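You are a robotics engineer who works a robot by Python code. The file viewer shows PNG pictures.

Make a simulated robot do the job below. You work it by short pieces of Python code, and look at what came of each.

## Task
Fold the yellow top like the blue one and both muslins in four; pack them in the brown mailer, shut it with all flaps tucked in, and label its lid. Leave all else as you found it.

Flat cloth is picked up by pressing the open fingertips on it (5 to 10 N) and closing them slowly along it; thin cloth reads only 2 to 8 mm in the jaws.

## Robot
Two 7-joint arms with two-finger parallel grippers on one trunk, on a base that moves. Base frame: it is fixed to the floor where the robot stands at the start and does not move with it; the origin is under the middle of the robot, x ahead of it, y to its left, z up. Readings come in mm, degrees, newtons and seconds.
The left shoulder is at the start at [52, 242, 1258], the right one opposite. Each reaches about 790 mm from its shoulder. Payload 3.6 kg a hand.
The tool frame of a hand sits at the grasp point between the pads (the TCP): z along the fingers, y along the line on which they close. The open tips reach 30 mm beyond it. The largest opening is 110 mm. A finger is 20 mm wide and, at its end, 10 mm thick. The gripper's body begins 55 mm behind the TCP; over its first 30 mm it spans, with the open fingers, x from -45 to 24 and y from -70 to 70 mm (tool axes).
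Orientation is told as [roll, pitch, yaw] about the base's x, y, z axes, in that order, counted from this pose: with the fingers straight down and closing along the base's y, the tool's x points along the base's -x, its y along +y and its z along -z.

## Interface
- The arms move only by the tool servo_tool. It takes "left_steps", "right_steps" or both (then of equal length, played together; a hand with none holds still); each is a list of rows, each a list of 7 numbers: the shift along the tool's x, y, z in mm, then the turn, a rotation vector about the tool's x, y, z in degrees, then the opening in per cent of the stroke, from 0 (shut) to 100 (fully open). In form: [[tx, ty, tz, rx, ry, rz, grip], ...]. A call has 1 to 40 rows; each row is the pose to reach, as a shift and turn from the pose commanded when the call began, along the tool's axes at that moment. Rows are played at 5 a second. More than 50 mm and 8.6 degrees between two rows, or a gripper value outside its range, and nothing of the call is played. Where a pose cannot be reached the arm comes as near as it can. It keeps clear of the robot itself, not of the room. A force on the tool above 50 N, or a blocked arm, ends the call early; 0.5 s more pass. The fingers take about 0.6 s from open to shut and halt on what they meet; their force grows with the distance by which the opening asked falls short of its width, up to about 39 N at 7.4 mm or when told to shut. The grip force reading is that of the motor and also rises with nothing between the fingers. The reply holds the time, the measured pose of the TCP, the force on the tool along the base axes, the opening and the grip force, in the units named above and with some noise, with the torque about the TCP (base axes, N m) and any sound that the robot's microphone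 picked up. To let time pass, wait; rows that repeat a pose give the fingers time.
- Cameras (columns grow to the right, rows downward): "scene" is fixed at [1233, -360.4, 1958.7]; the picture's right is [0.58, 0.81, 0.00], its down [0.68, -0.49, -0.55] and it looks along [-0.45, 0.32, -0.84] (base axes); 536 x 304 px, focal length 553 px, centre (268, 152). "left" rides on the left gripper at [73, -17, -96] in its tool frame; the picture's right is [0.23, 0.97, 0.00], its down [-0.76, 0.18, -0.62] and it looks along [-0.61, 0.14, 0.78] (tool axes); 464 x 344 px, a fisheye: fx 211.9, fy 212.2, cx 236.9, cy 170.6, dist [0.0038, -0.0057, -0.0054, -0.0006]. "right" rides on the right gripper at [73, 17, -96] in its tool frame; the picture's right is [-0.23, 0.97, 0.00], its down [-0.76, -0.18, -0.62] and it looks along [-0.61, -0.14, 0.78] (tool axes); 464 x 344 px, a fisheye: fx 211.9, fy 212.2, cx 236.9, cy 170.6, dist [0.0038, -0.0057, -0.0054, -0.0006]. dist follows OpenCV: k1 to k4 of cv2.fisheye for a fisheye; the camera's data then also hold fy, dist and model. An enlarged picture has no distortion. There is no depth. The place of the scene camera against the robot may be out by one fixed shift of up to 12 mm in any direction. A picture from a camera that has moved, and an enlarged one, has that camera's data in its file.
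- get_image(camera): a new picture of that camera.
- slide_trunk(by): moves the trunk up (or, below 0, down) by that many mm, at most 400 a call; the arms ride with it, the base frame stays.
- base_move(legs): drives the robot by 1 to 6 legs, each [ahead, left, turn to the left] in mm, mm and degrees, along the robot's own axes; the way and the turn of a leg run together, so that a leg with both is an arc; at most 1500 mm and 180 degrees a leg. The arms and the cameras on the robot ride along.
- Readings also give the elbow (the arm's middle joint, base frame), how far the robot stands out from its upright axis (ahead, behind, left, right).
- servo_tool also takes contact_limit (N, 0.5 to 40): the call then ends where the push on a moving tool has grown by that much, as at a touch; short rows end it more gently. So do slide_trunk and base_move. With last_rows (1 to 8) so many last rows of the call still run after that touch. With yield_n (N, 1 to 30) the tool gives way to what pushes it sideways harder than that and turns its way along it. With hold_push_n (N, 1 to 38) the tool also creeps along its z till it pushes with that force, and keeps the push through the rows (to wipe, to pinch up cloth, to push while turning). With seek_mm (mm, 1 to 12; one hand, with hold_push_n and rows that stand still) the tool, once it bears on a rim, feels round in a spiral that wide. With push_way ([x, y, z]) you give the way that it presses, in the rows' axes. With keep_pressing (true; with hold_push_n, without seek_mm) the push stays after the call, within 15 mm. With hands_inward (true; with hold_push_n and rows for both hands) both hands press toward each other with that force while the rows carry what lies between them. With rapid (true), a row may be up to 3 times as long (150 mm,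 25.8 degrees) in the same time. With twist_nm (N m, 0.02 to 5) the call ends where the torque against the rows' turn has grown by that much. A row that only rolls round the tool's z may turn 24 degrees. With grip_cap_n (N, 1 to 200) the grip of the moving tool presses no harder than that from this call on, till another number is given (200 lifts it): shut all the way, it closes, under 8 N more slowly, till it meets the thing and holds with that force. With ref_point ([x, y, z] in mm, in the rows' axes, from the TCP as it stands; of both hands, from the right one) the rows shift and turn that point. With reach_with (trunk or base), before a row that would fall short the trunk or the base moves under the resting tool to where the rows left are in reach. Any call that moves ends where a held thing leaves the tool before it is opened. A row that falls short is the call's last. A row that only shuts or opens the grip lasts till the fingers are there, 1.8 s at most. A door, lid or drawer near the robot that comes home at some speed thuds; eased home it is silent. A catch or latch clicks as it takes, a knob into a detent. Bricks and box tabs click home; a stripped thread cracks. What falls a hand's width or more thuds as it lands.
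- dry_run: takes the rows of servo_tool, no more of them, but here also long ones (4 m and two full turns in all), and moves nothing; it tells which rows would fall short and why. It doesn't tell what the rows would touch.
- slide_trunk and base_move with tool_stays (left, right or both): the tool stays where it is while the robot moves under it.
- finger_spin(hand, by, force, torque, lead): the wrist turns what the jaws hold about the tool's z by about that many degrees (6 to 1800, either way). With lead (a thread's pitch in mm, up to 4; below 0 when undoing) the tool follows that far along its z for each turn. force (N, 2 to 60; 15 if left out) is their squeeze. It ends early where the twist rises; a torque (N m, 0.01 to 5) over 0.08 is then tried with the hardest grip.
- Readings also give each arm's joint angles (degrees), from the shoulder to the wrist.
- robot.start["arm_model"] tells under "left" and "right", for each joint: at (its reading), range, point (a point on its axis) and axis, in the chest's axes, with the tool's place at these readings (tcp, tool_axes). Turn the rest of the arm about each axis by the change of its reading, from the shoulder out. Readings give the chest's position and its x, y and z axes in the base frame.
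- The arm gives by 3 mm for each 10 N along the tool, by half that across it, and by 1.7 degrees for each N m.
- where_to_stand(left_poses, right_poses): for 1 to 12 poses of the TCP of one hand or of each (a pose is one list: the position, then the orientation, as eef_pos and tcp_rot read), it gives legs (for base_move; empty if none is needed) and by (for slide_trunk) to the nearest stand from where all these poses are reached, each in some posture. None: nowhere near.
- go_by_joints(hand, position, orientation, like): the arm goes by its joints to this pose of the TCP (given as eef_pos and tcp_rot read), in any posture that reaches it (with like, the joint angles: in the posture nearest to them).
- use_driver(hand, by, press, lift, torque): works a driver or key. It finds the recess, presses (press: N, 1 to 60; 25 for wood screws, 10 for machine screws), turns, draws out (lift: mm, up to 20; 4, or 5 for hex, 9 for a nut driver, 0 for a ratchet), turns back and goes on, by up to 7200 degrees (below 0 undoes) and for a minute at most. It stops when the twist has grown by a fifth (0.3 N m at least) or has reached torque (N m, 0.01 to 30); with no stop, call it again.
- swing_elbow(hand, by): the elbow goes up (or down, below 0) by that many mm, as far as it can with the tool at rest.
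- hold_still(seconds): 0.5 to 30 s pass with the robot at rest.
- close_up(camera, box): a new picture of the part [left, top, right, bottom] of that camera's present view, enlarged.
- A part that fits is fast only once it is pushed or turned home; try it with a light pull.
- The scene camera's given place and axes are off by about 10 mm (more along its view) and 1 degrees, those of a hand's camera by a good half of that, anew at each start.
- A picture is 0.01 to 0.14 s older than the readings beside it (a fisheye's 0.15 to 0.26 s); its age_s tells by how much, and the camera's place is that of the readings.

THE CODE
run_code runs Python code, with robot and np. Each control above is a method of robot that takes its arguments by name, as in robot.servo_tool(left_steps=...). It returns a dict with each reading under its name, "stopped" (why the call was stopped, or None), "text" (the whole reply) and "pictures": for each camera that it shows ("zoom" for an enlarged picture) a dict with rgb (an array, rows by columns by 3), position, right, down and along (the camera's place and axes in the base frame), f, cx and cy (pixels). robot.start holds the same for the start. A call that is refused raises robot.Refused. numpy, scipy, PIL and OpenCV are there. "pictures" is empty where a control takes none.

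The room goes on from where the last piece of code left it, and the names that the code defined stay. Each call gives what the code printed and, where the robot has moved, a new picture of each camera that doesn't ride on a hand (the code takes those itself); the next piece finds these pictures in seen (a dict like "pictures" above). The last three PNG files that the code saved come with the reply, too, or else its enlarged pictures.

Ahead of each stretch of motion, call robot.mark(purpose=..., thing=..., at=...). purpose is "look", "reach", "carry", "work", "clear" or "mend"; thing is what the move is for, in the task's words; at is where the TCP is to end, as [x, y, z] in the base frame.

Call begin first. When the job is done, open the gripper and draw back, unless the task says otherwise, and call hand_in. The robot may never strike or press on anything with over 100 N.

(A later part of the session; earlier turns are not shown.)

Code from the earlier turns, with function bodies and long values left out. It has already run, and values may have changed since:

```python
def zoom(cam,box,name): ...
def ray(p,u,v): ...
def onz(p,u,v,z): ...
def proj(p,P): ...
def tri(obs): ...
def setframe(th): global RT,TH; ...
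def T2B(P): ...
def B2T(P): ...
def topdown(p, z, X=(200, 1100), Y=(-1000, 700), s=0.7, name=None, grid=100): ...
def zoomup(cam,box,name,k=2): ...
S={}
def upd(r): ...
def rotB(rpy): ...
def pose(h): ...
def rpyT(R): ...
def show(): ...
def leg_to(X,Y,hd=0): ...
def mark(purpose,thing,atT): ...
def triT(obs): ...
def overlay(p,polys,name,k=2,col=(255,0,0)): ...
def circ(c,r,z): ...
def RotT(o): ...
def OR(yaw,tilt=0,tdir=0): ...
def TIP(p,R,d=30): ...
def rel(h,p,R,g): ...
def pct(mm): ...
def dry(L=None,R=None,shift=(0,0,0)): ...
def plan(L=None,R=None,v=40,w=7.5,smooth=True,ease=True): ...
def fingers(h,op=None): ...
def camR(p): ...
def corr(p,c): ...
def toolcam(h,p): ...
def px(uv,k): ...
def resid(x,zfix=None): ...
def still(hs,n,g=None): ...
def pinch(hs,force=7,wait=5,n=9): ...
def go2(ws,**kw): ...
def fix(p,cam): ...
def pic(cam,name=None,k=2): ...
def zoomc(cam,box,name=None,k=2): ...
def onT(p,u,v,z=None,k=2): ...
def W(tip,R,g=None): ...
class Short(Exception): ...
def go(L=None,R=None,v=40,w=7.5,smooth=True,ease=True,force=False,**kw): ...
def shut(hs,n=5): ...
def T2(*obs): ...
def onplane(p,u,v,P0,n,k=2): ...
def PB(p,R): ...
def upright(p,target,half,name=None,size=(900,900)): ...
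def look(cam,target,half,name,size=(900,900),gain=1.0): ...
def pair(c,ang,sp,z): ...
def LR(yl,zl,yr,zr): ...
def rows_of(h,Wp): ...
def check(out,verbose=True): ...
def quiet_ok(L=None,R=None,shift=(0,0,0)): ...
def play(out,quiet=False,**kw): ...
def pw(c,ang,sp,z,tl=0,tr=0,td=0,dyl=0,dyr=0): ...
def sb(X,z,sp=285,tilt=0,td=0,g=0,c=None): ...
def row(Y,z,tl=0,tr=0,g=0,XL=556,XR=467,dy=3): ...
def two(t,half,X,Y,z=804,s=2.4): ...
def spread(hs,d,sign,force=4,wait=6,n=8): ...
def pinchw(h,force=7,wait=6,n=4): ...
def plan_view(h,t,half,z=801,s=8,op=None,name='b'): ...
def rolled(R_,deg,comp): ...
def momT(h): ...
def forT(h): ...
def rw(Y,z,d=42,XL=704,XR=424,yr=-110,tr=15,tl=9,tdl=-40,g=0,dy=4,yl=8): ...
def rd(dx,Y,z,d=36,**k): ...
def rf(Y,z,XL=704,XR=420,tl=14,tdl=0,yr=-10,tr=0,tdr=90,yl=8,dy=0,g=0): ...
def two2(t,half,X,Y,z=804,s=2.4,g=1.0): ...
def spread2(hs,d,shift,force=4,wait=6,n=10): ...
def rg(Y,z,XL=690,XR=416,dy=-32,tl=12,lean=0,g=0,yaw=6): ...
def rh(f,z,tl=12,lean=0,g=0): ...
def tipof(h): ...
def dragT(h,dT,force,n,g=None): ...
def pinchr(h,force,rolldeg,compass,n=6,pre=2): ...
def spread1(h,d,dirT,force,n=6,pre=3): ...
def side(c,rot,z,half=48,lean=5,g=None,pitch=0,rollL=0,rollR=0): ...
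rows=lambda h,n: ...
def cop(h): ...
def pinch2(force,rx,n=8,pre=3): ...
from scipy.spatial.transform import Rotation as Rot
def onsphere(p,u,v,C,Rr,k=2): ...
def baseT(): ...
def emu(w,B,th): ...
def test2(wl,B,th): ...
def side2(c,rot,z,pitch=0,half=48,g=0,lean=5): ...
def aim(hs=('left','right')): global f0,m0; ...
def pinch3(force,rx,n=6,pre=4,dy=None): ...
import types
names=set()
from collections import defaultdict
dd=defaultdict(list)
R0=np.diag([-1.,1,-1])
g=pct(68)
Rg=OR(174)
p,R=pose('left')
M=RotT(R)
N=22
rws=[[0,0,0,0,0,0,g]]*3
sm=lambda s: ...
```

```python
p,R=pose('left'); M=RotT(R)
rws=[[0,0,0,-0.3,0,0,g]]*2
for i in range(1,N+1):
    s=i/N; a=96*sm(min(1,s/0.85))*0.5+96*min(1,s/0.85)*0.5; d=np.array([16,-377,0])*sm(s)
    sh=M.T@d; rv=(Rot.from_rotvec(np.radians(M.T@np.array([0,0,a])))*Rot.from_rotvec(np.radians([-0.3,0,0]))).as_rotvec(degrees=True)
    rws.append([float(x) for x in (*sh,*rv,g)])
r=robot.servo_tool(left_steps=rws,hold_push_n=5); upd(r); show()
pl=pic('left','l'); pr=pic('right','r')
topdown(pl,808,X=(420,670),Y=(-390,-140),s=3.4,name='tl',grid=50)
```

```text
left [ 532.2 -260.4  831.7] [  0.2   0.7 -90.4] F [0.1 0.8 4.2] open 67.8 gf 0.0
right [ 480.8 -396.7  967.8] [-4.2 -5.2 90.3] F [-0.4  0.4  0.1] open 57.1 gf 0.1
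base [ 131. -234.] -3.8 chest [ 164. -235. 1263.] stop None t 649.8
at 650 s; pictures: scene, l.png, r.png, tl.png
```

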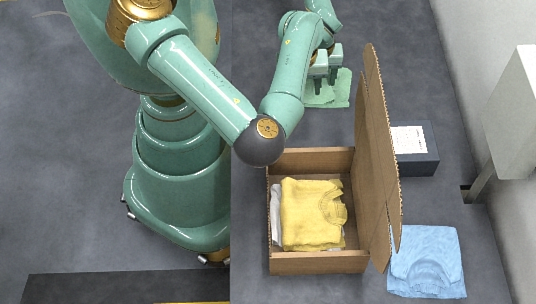

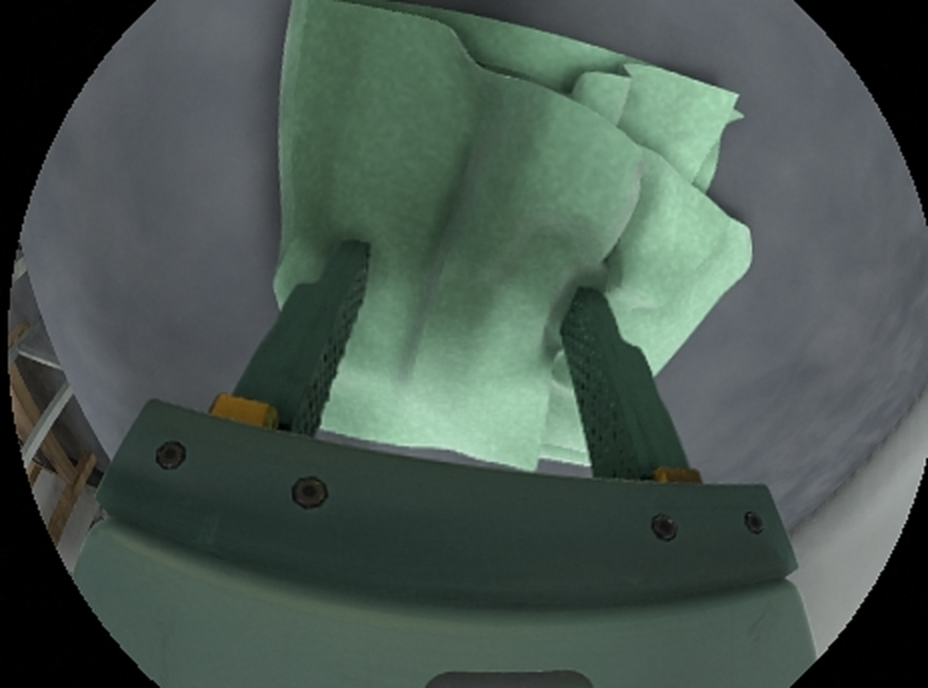

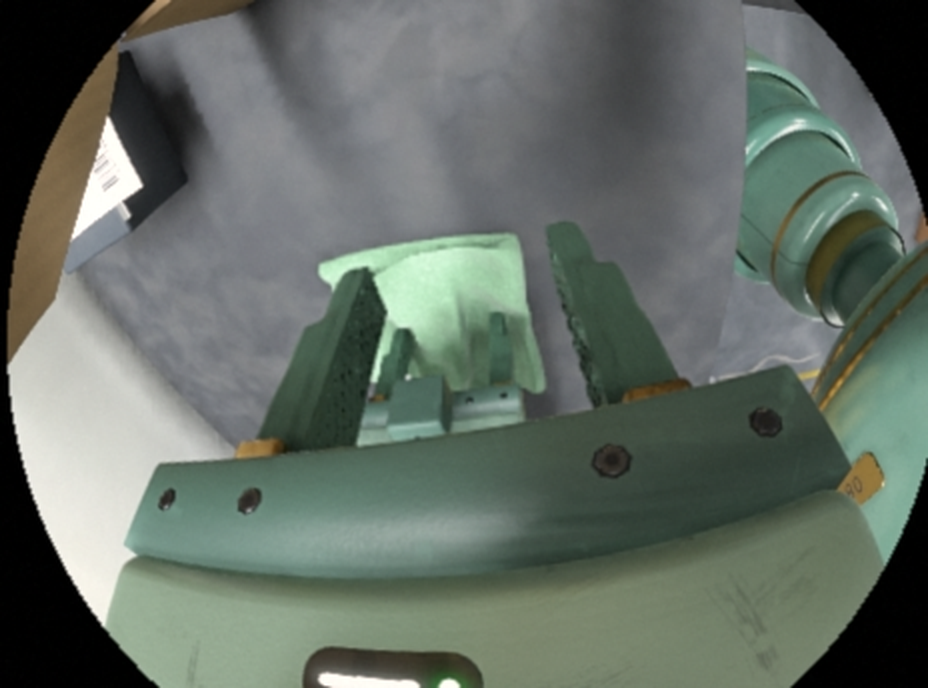

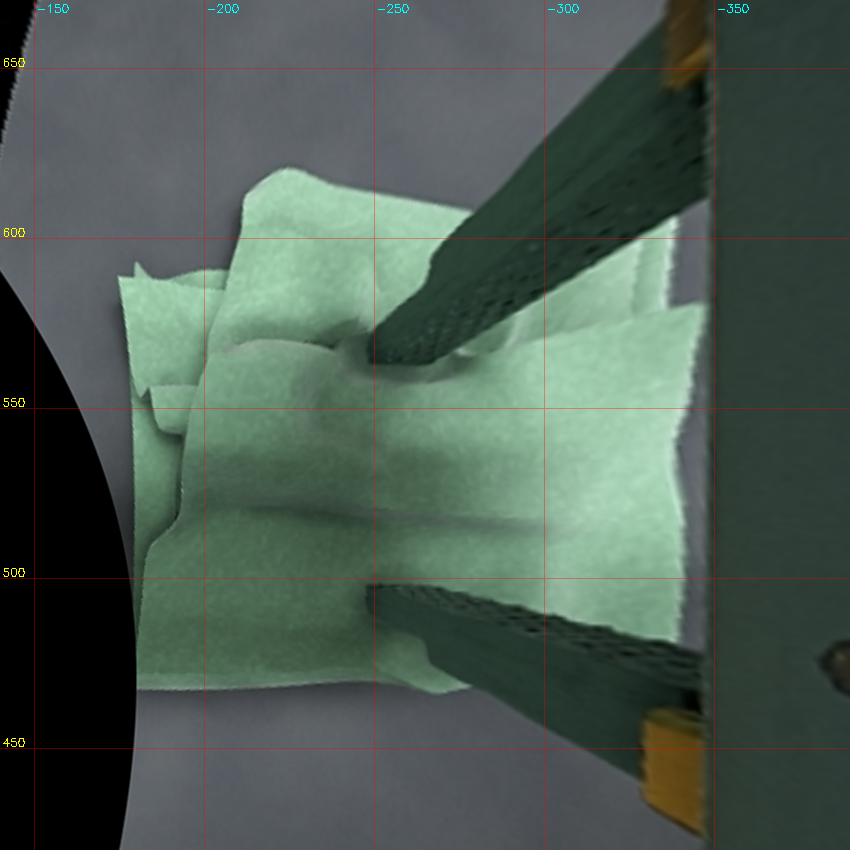

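```python
g=pct(54)
mark('reach','green muslin',[487,-210,833])
t0=tipof('left')
w1=(W(t0+[-3,3,32],OR(270,2,-90),pct(64)),side2([485,-300],0,905,g=g,pitch=4)[1])
w2=side2([490,-254],0,845,g=g,pitch=4,half=49); w3=side2([491.5,-254],0,814,g=g,pitch=4,half=49)
r=go2([w1,w2,w3],v=[18,22,12])
aim()
r=robot.servo_tool(left_steps=rows('left',6),right_steps=rows('right',6),hold_push_n=8); upd(r)
print(tipof('left'),tipof('right'),cop('left'),cop('right'))
pl=pic('left','l');pr=pic('right','r')
```

```text
!! ['stops so far: 1']
left [ 486.7 -206.   839.6] [  4.1  -5.2 -90.2] F [ 0.6 -0.8  0.7] open 54.3 gf 0.1
right [ 492.3 -302.1  845.9] [-4.  -4.8 90.2] F [-0.4 -0.   0.5] open 54.0 gf 0.1
base [ 131. -234.] -3.8 chest [ 164. -235. 1263.] stop None t 652.6
[ 489.04842054 -209.21364287  802.68446287] [ 494.47525593 -298.85985757  805.56661256] {'F': array([ 1.3,  0.7, -5.9]), 'y': np.float64(-32.8), 'x': np.float64(-1.7), 'yT': array([1.  , 0.  , 0.07])} {'F': array([ 0.2,  0.3, -8.7]), 'y': np.float64(29.6), 'x': np.float64(14.0), 'yT': array([-1.  ,  0.  , -0.07])}
at 654 s; pictures: scene, l.png, r.png
```

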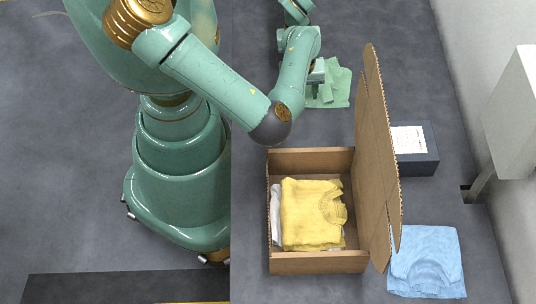

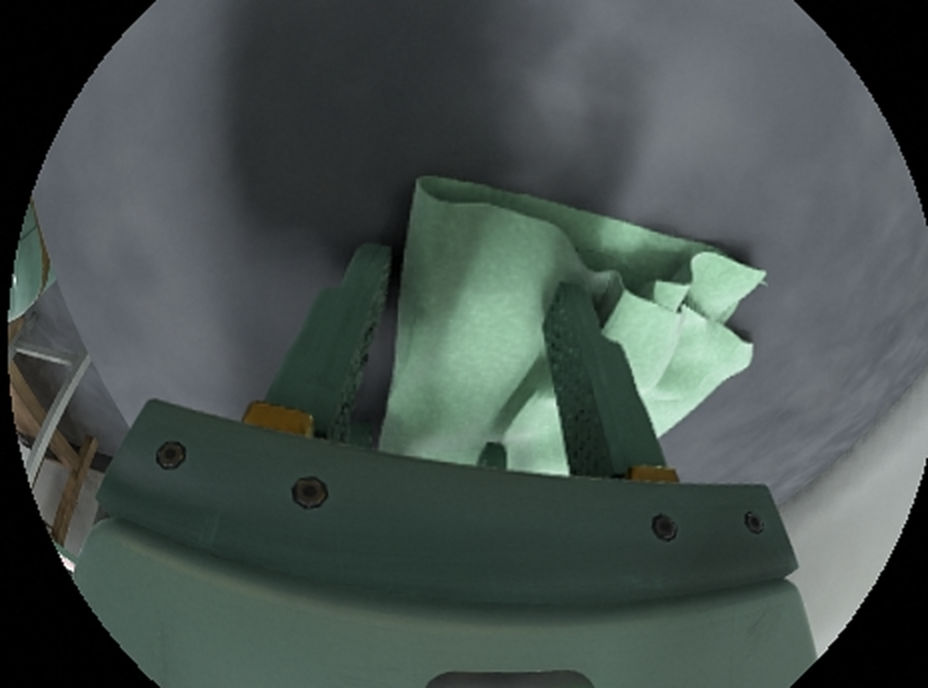

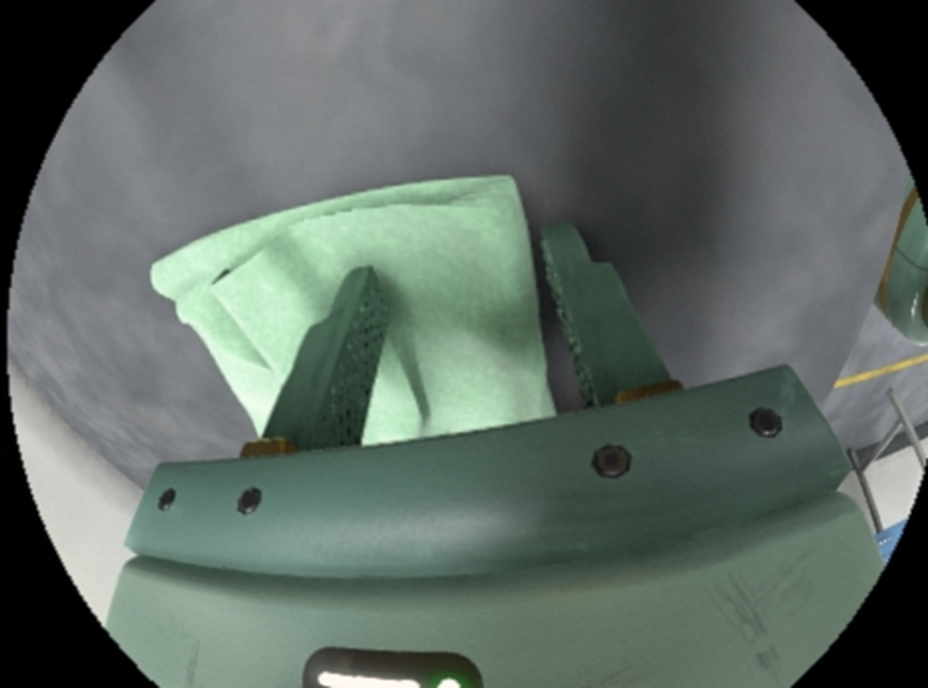

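```python
mark('work','green muslin',[489,-208,833])
r=pinch3(8,dict(left=2.2,right=-2.0),n=7,pre=3)
show()
pl=pic('left','l0');pr=pic('right','r0')
```

```text
left [ 487.7 -208.3  833.4] [  2.3  -5.6 -90.5] F [ 0.1 -2.8  8.1] open 7.3 gf 12.9
right [ 493.2 -299.9  835. ] [-2.2 -5.  90.5] F [-1.1  1.2  8.1] open 7.0 gf 7.2
base [ 131. -234.] -3.8 chest [ 163. -235. 1263.] stop None t 662.5
at 663 s; pictures: scene, l0.png, r0.png
```

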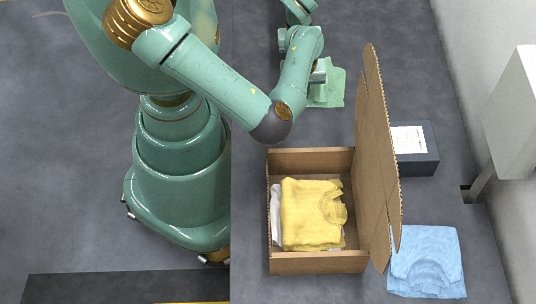

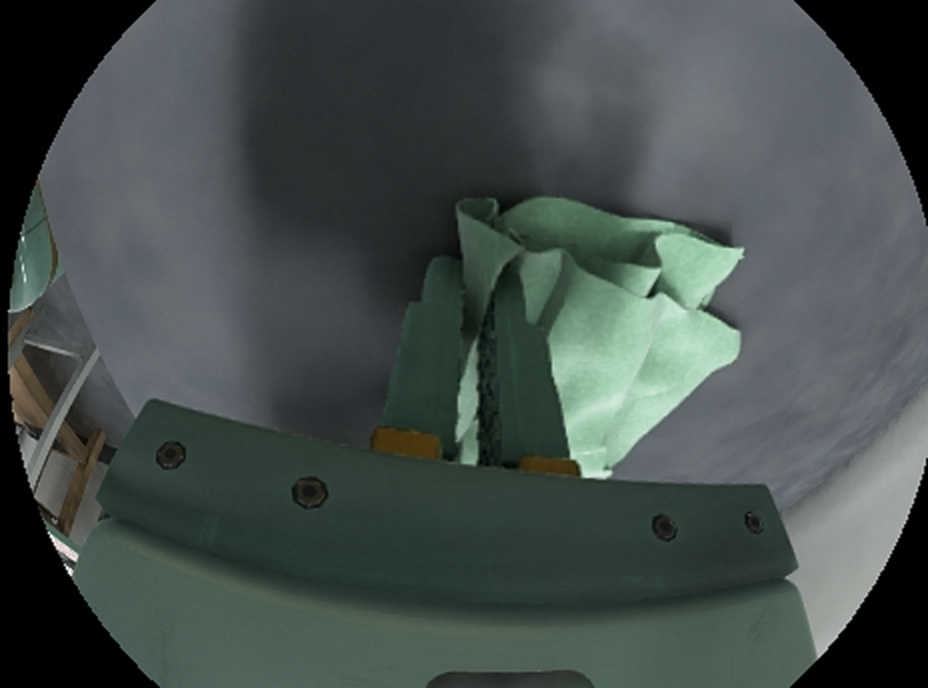

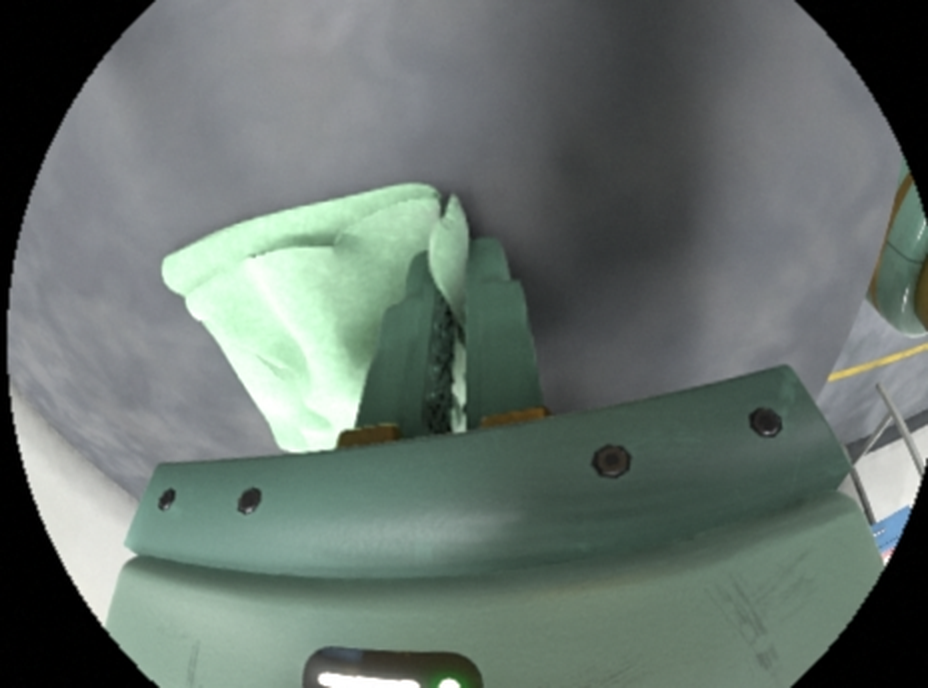

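```python
tl,tr=tipof('left'),tipof('right'); cg=(tl+tr)[:2]/2; print(cg,tl-tr)
mark('carry','green muslin',[495,-208,1000])
r=go2([side2(cg+[2,0],0,850,pitch=6,half=47),side2(cg+[10,0],0,915,pitch=11,half=47),side2(cg+[14,-10],0,985,pitch=14,half=47)],v=[10,16,20])
pl=pic('left','l');pr=pic('right','r'); zoomc('scene',[260,20,380,120],'s0')
```

```text
[ 491.58666279 -254.25021007] [-5.49349701 85.99413863 -1.56895662]
!! ['stops so far: 1']
left [ 497.5 -218.2 1007.3] [ 13.6  -4.5 -91. ] F [ 0.5 -0.7 -0.1] open 3.1 gf 39.1
right [ 502.3 -310.4 1014.1] [-13.7  -4.8  90.9] F [-0.6  0.9 -0.1] open 2.8 gf 38.9
base [ 131. -234.] -3.8 chest [ 164. -235. 1263.] stop None t 665.7
at 667 s; pictures: scene, l.png, r.png, s0.png
```

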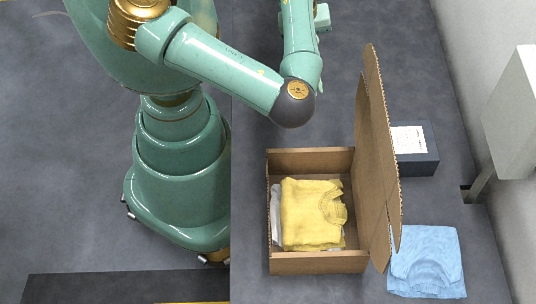

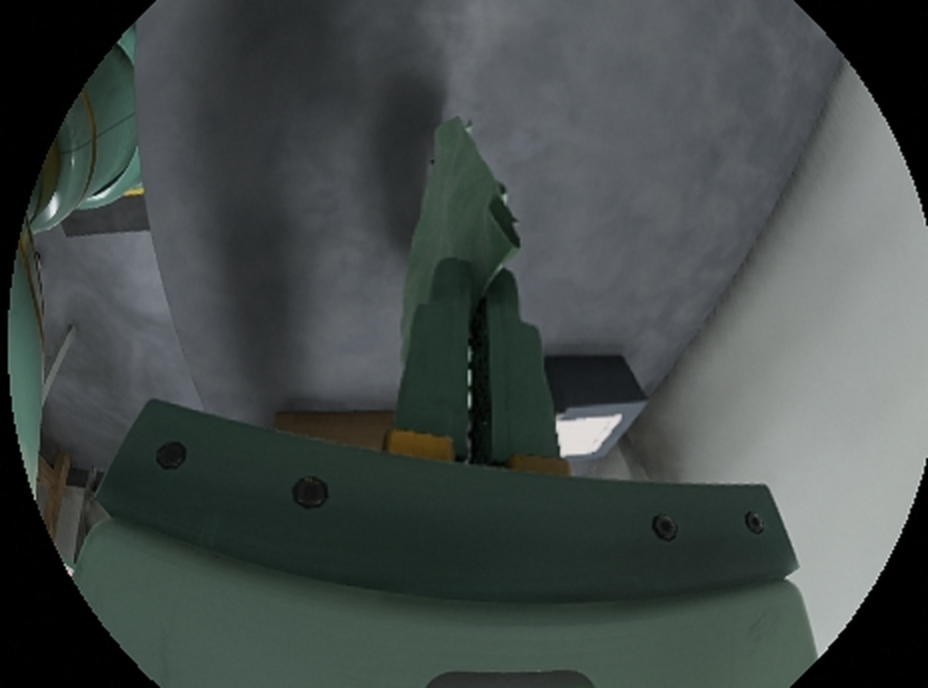

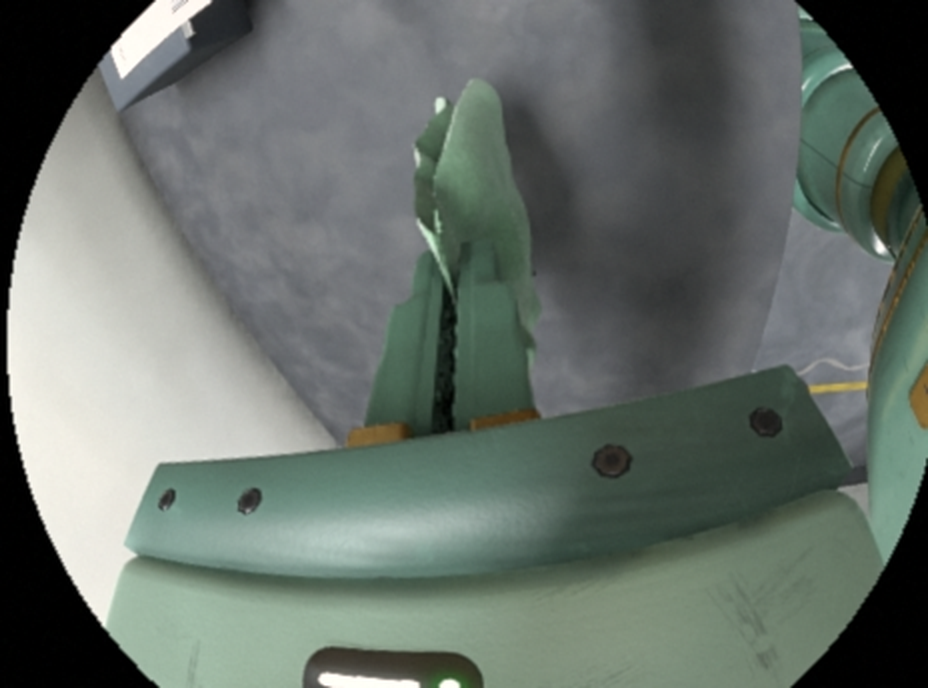

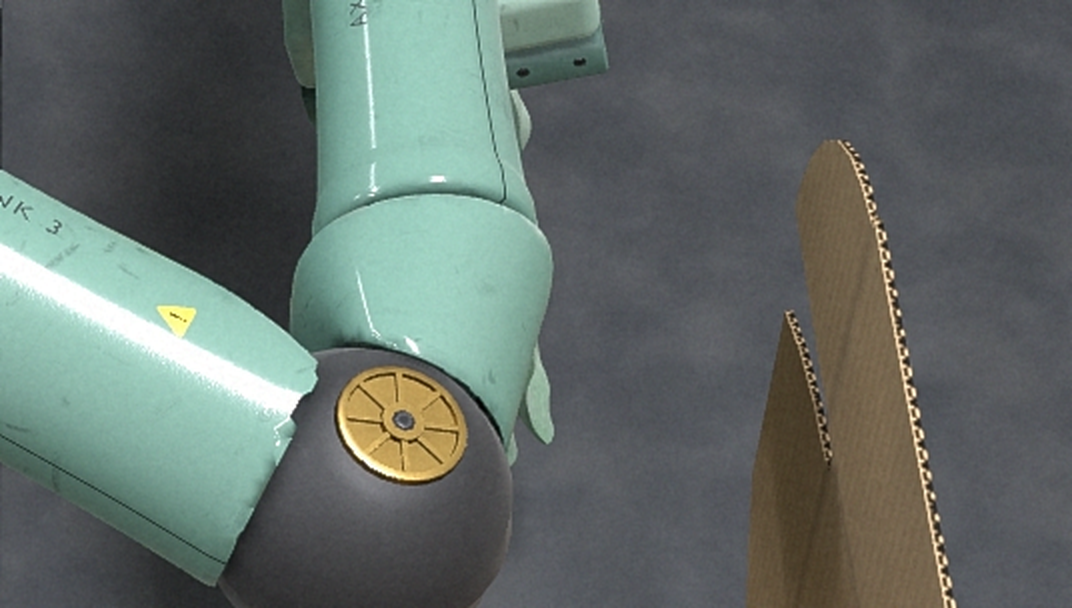

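```python
mark('carry','green muslin',[445,-605,890]); H=47
r=go2([side2([520,-300],5,1062,pitch=16,half=H)],v=[24])
r=robot.base_move(legs=[[0,2,-38.3]]); upd(r); print(r['stopped'],baseT())
for h in('left','right'): print(h,tipof(h),B2T(S[h+'_elbow']))
pl=pic('left','l');pr=pic('right','r'); zoomc('scene',[230,40,350,180],'s0')
```

```text
!! ['stops so far: 1']
left [ 505.1 -254.7 1088. ] [ 16.   -4.6 -86.4] F [ 0.4 -0.6  0.1] open 3.1 gf 39.1
right [ 519.3 -346.4 1093. ] [-15.9  -4.7  96.3] F [-1.   0.4  0.1] open 2.8 gf 39.3
base [ 131. -234.] -3.8 chest [ 164. -235. 1263.] stop None t 668.7
None (array([ 134.56876983, -230.08619295]), -41.9)
left [ 419.05813034 -484.66498996 1059.55503934] [ 597.25206889 -250.79789913 1236.        ]
right [ 376.07001393 -560.91971507 1064.24069728] [ 108.3148279  -739.81100158 1226.        ]
at 672 s; pictures: scene, l.png, r.png, s0.png
```

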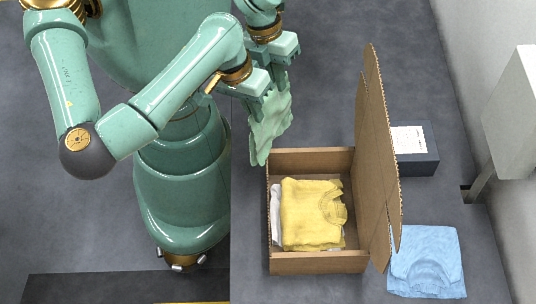

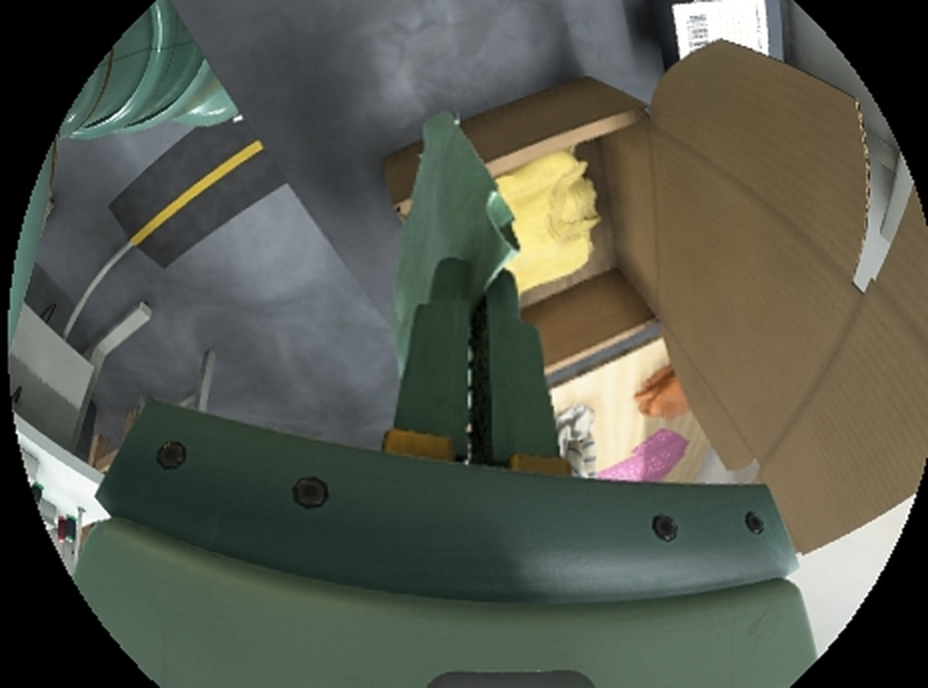

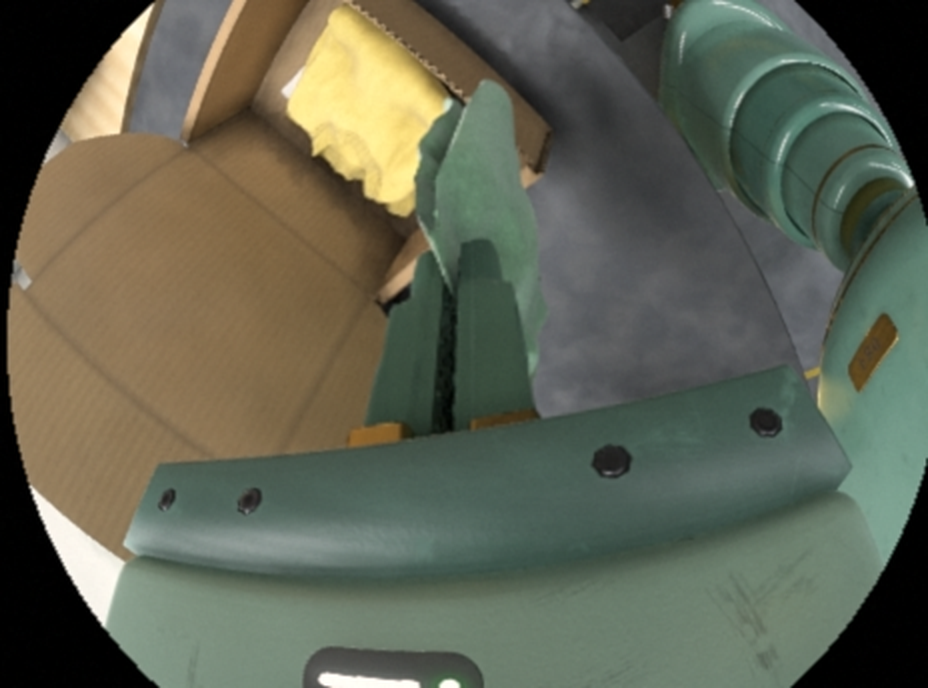

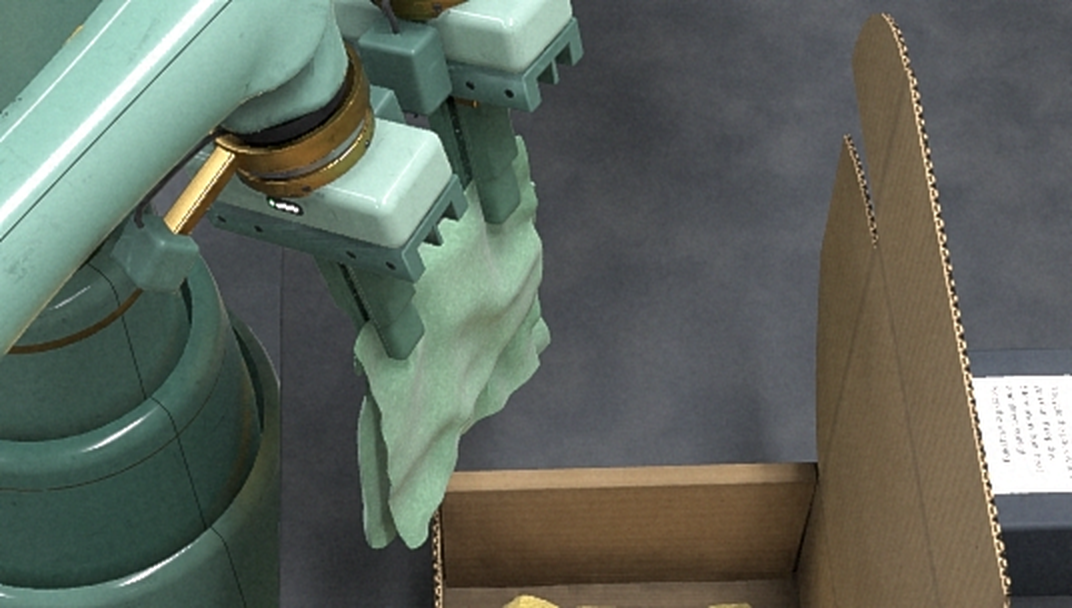

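```python
Yb=-658
ws=[side2([462,-595],-14,1062,pitch=17,half=H),side2([512,Yb+4],0,1050,pitch=19,half=H),side2([545,Yb],0,1005,pitch=21,half=H),side2([558,Yb],0,968,pitch=23,half=H),side2([553,Yb],0,950,pitch=22,half=H),side2([526,Yb],0,932,pitch=18,half=H),side2([497,Yb],0,912,pitch=14,half=H)]
r=go2(ws,v=[26,24,18,13,9,11,12])
pl=pic('left','l');pr=pic('right','r');ps=zoomc('scene',[240,110,400,290],'s0')
```

```text
!! ['stops so far: 1']
left [ 485.3 -609.7  939.1] [ 14.1  -4.9 -91.2] F [ 0.1 -1.7  0.5] open 3.1 gf 39.2
right [ 493.9 -706.4  943.3] [-14.1  -5.   90.9] F [-0.2  2.1  0.3] open 2.8 gf 38.5
base [ 135. -230.] -41.8 chest [ 157. -253. 1263.] stop None t 677.5
at 678 s; pictures: scene, l.png, r.png, s0.png
```

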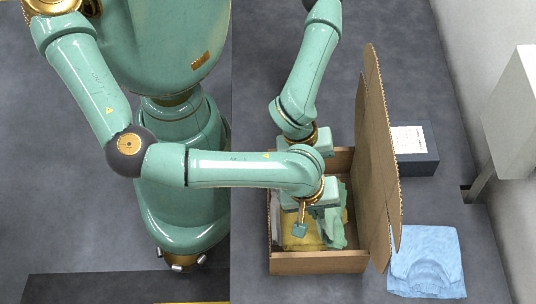

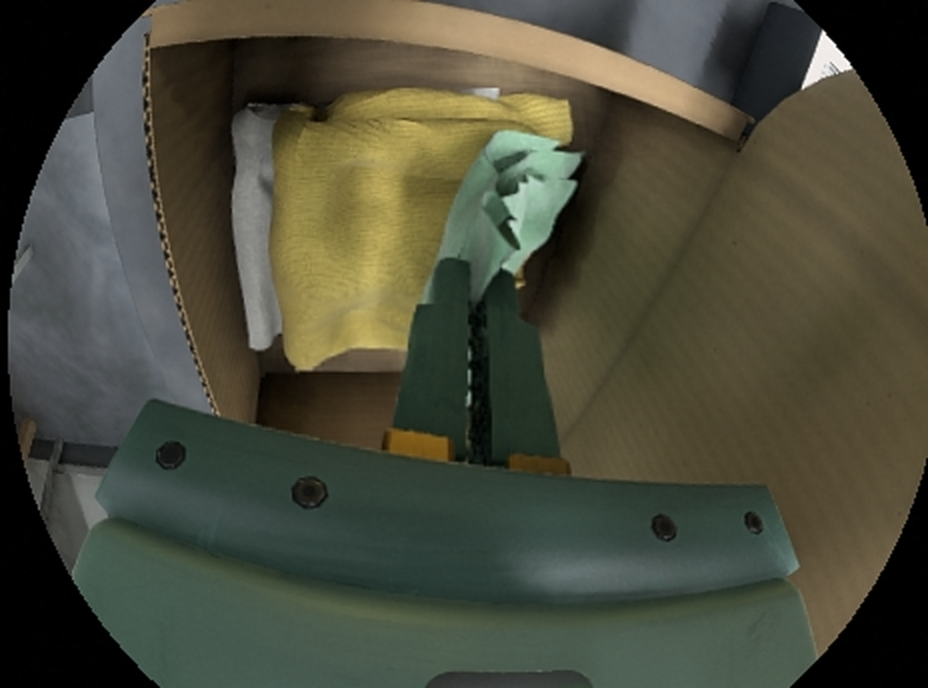

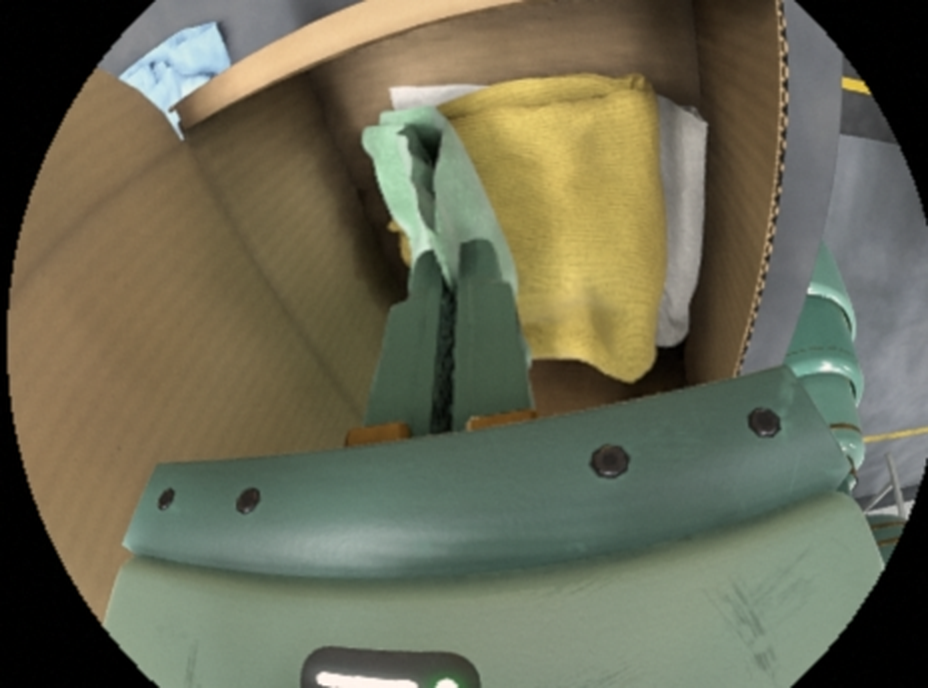

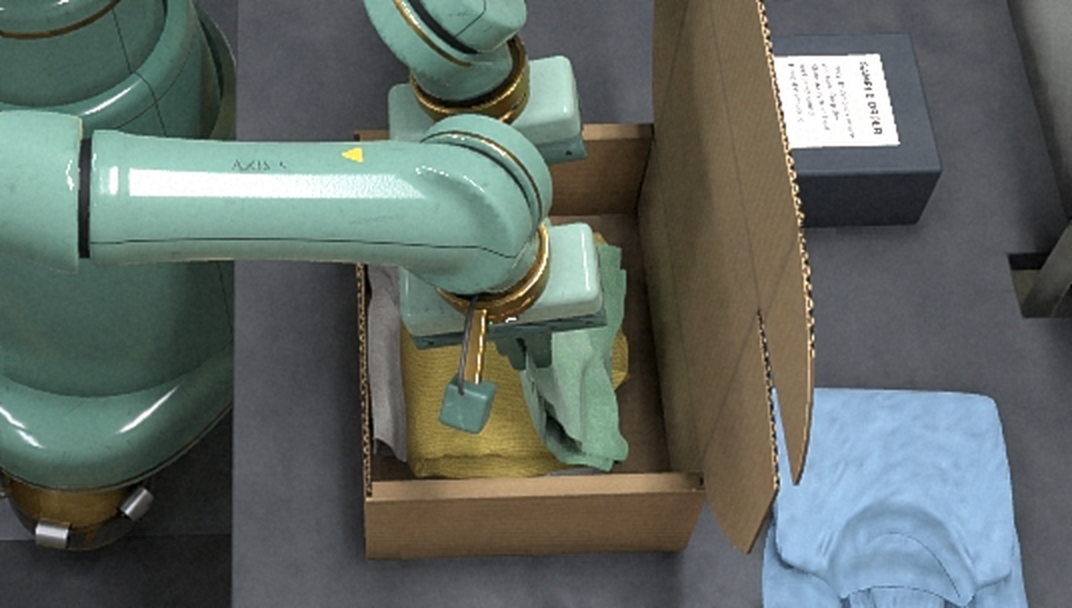

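```python
ws=[side2([468,Yb],0,886,pitch=10,half=H),side2([448,Yb],0,862,pitch=7,half=H),side2([441,Yb],0,850,pitch=6,half=H)]
r=go2(ws,v=[12,10,6])
pl=pic('left','l');pr=pic('right','r');ps=zoomc('scene',[240,110,400,290],'s0')
```

```text
!! ['stops so far: 1']
left [ 433.4 -609.7  877.1] [  6.2  -5.1 -90.6] F [-0.  -1.9  1. ] open 3.1 gf 38.8
right [ 443.  -706.6  882.2] [-6.1 -4.8 90.7] F [-0.1  1.5 -0.1] open 2.8 gf 39.2
base [ 135. -230.] -41.8 chest [ 157. -253. 1263.] stop None t 680.0
at 680 s; pictures: scene, l.png, r.png, s0.png
```

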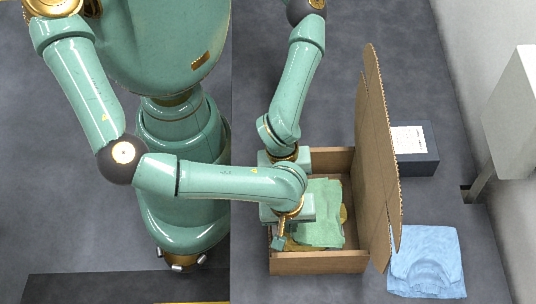

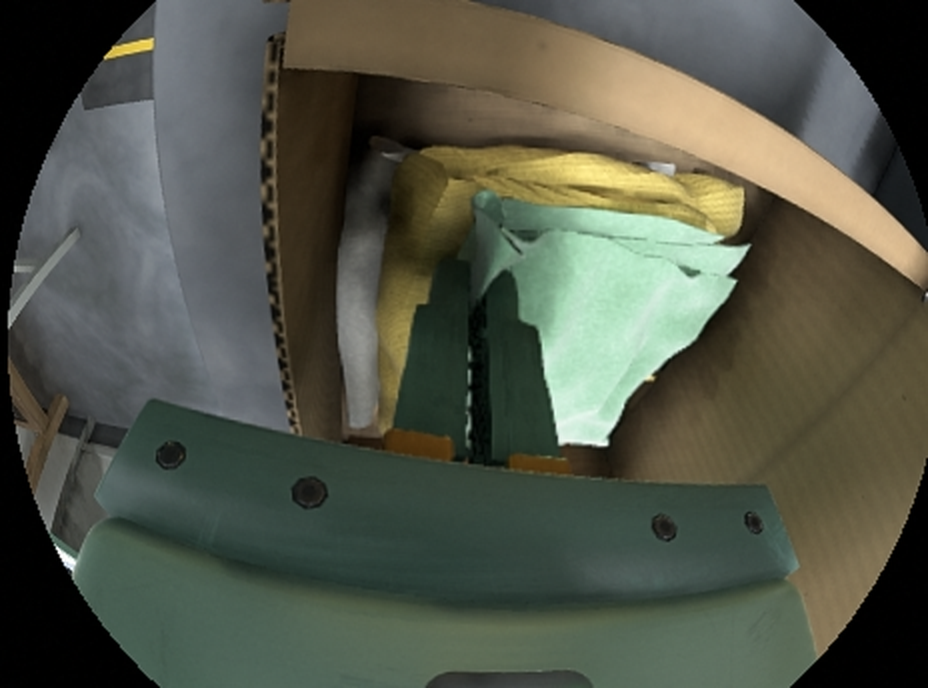

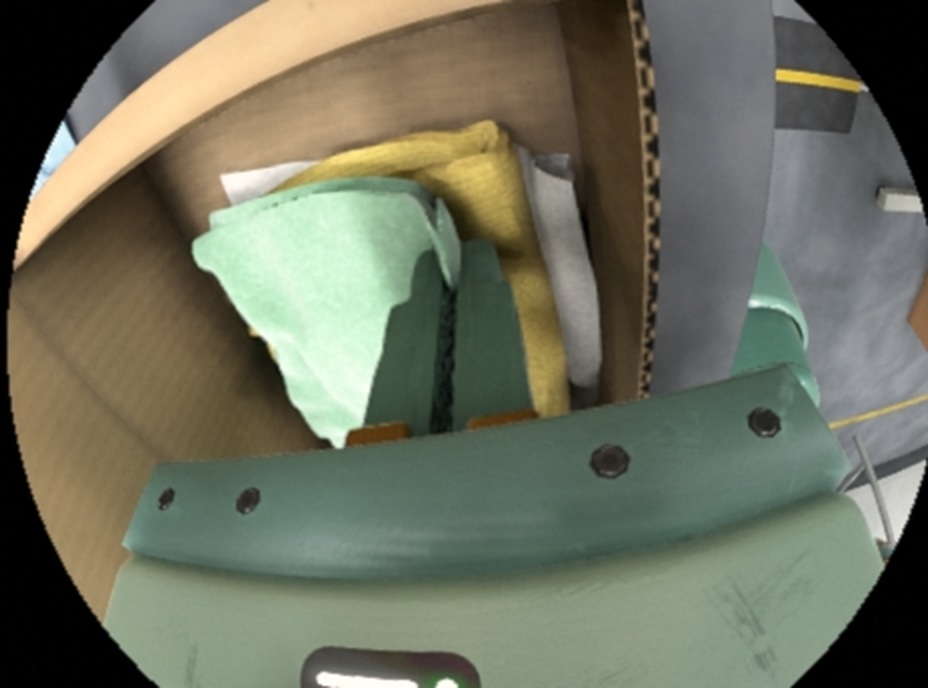

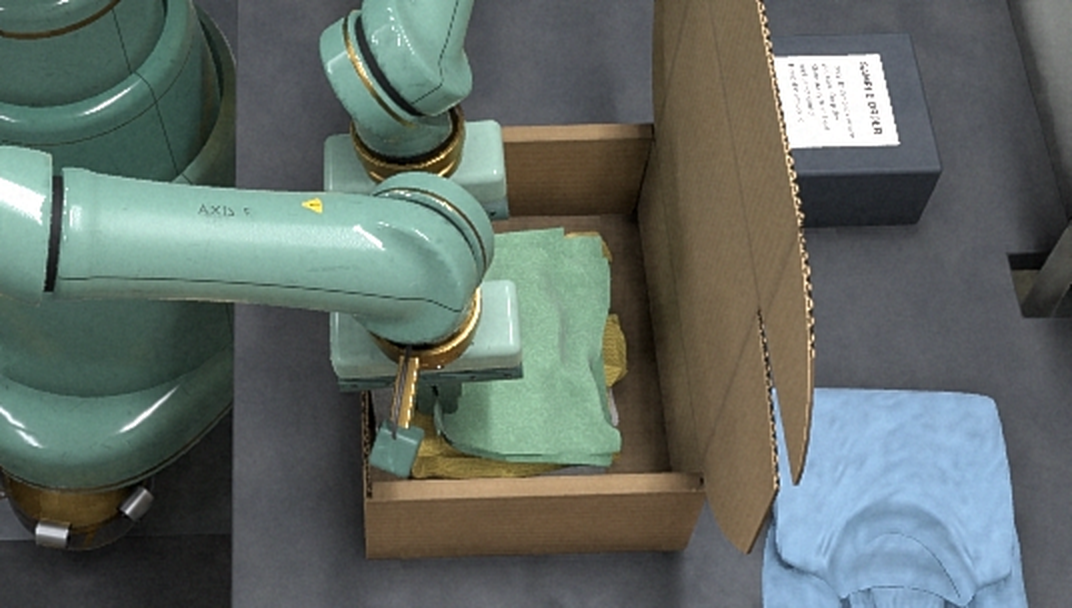

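```python
mark('clear','green muslin',[425,-600,975])
g=pct(20)
ws=[side2([432,Yb],0,852,pitch=5,g=g,half=H),side2([423,Yb],0,856,pitch=4,g=g,half=H),side2([423,Yb],0,895,pitch=3,g=g,half=H),side2([428,Yb+12],0,950,g=g,pitch=5,half=49)]
r=go2(ws,v=[4,4,16,28])
pl=pic('left','l');pr=pic('right','r');ps=zoomc('scene',[240,110,400,290],'s0')
```

```text
!! ['stops so far: 1']
left [ 420.8 -596.7  977.4] [  4.5  -4.7 -90.3] F [-0.1 -0.4  0.1] open 19.3 gf 0.0
right [ 429.  -696.7  982.7] [-4.9 -5.  90.5] F [-0.3  0.6  0.7] open 19.9 gf 0.0
base [ 135. -230.] -41.8 chest [ 157. -252. 1263.] stop None t 683.3
at 683 s; pictures: scene, l.png, r.png, s0.png
```

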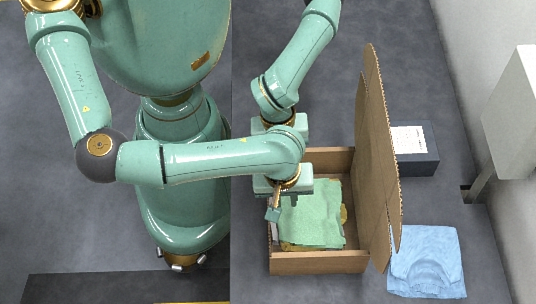

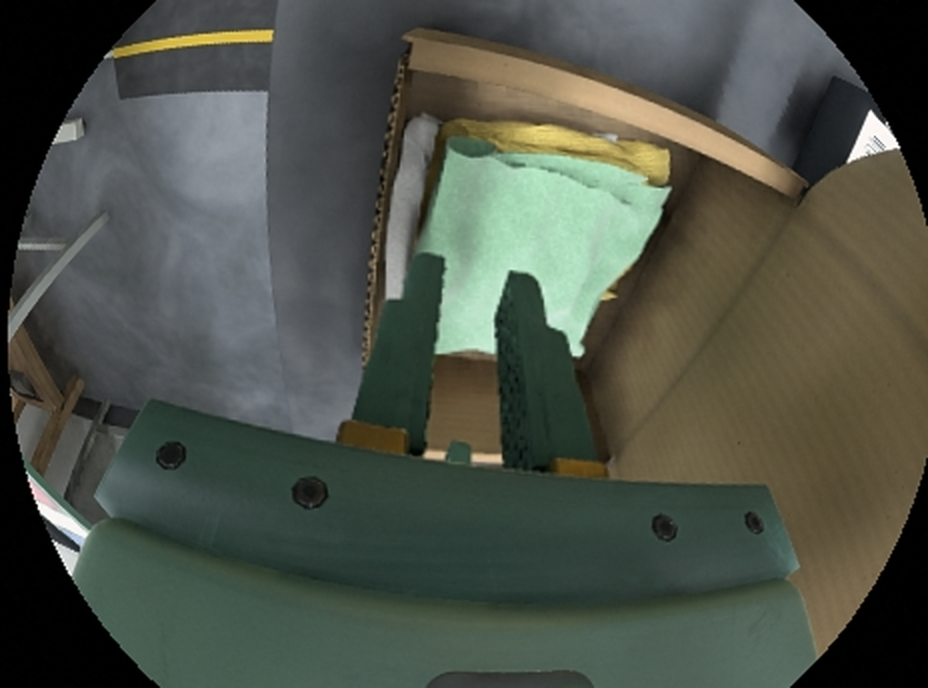

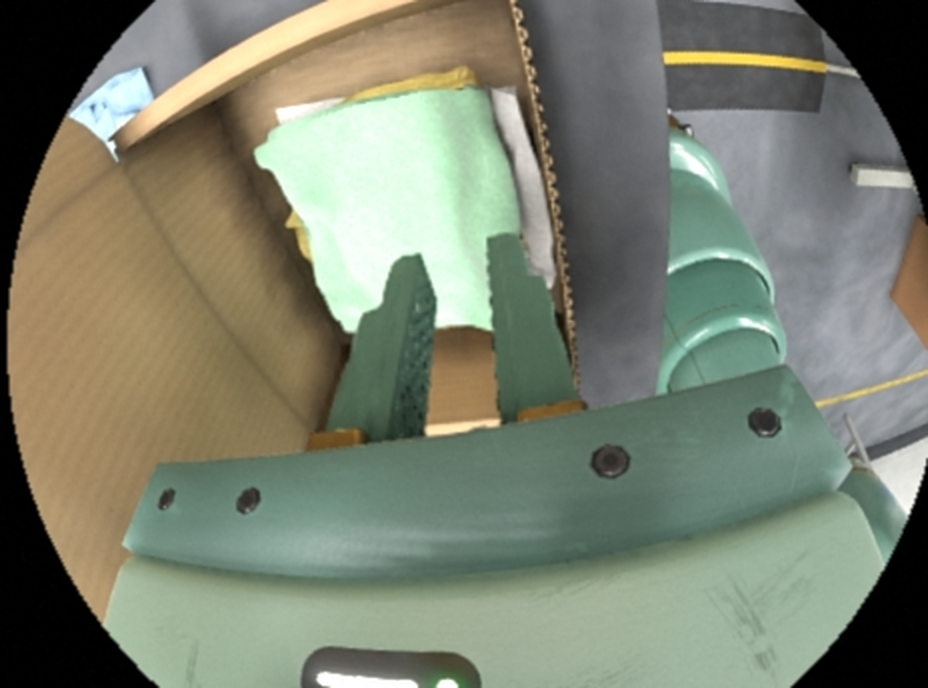

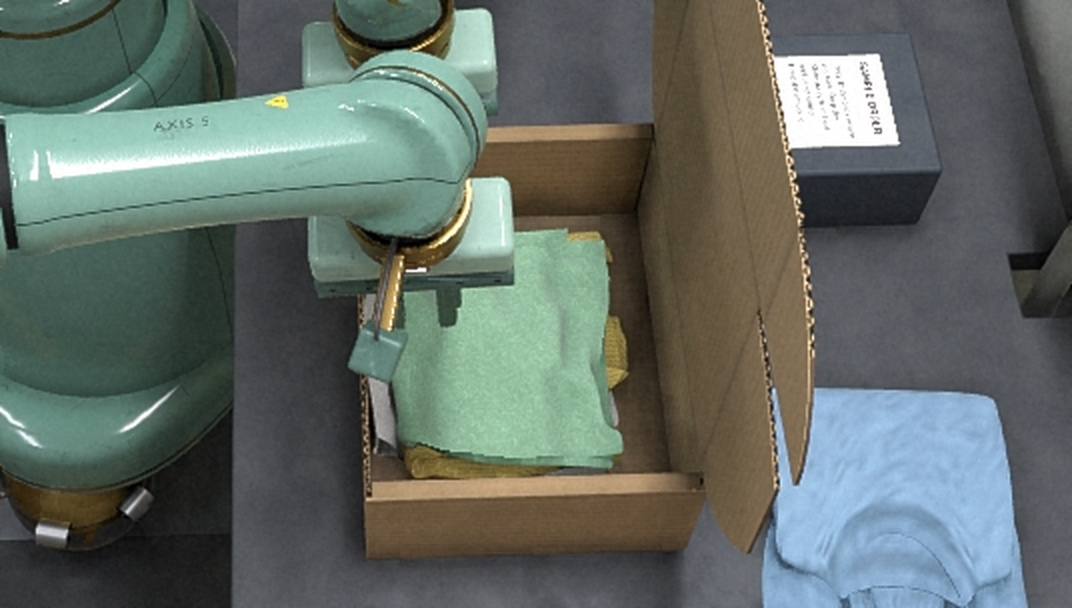

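```python
for uv in [(410,68),(413,42),(560,68),(553,100),(795,197),(808,185)]: print(uv,onT(pl,*uv,896))
topdown(pl,896,X=(380,620),Y=(-600,-490),s=4,name='tl',grid=20)
print(B2T(seen['scene']['position']))
Lw=[W([450,-545,945],OR(225,4,-90),pct(30)),W([470,-534,925],OR(180),pct(34)),W([470,-534,865],OR(180),pct(34))]
print(quiet_ok(Lw,None))
print(quiet_ok(Lw+[W([470,-300,865],OR(180)),W([470,-110,865],OR(180))],None))
```

```text
(410, 68) [ 389.1 -543.   896. ]
(413, 42) [ 388.3 -533.   896. ]
(560, 68) [ 441.9 -530.5  896. ]
(553, 100) [ 443.2 -543.5  896. ]
(795, 197) [ 582.5 -541.4  896. ]
(808, 185) [ 587.2 -531.7  896. ]
[  390.69970883 -1223.73644937  1958.7       ]
ok
left hand would fall short: (row 26: joint 4 at its end (1 is at the shoulder); short by 13.0 mm and 0.0 degrees of 28
at 683 s; pictures: scene, tl.png
```

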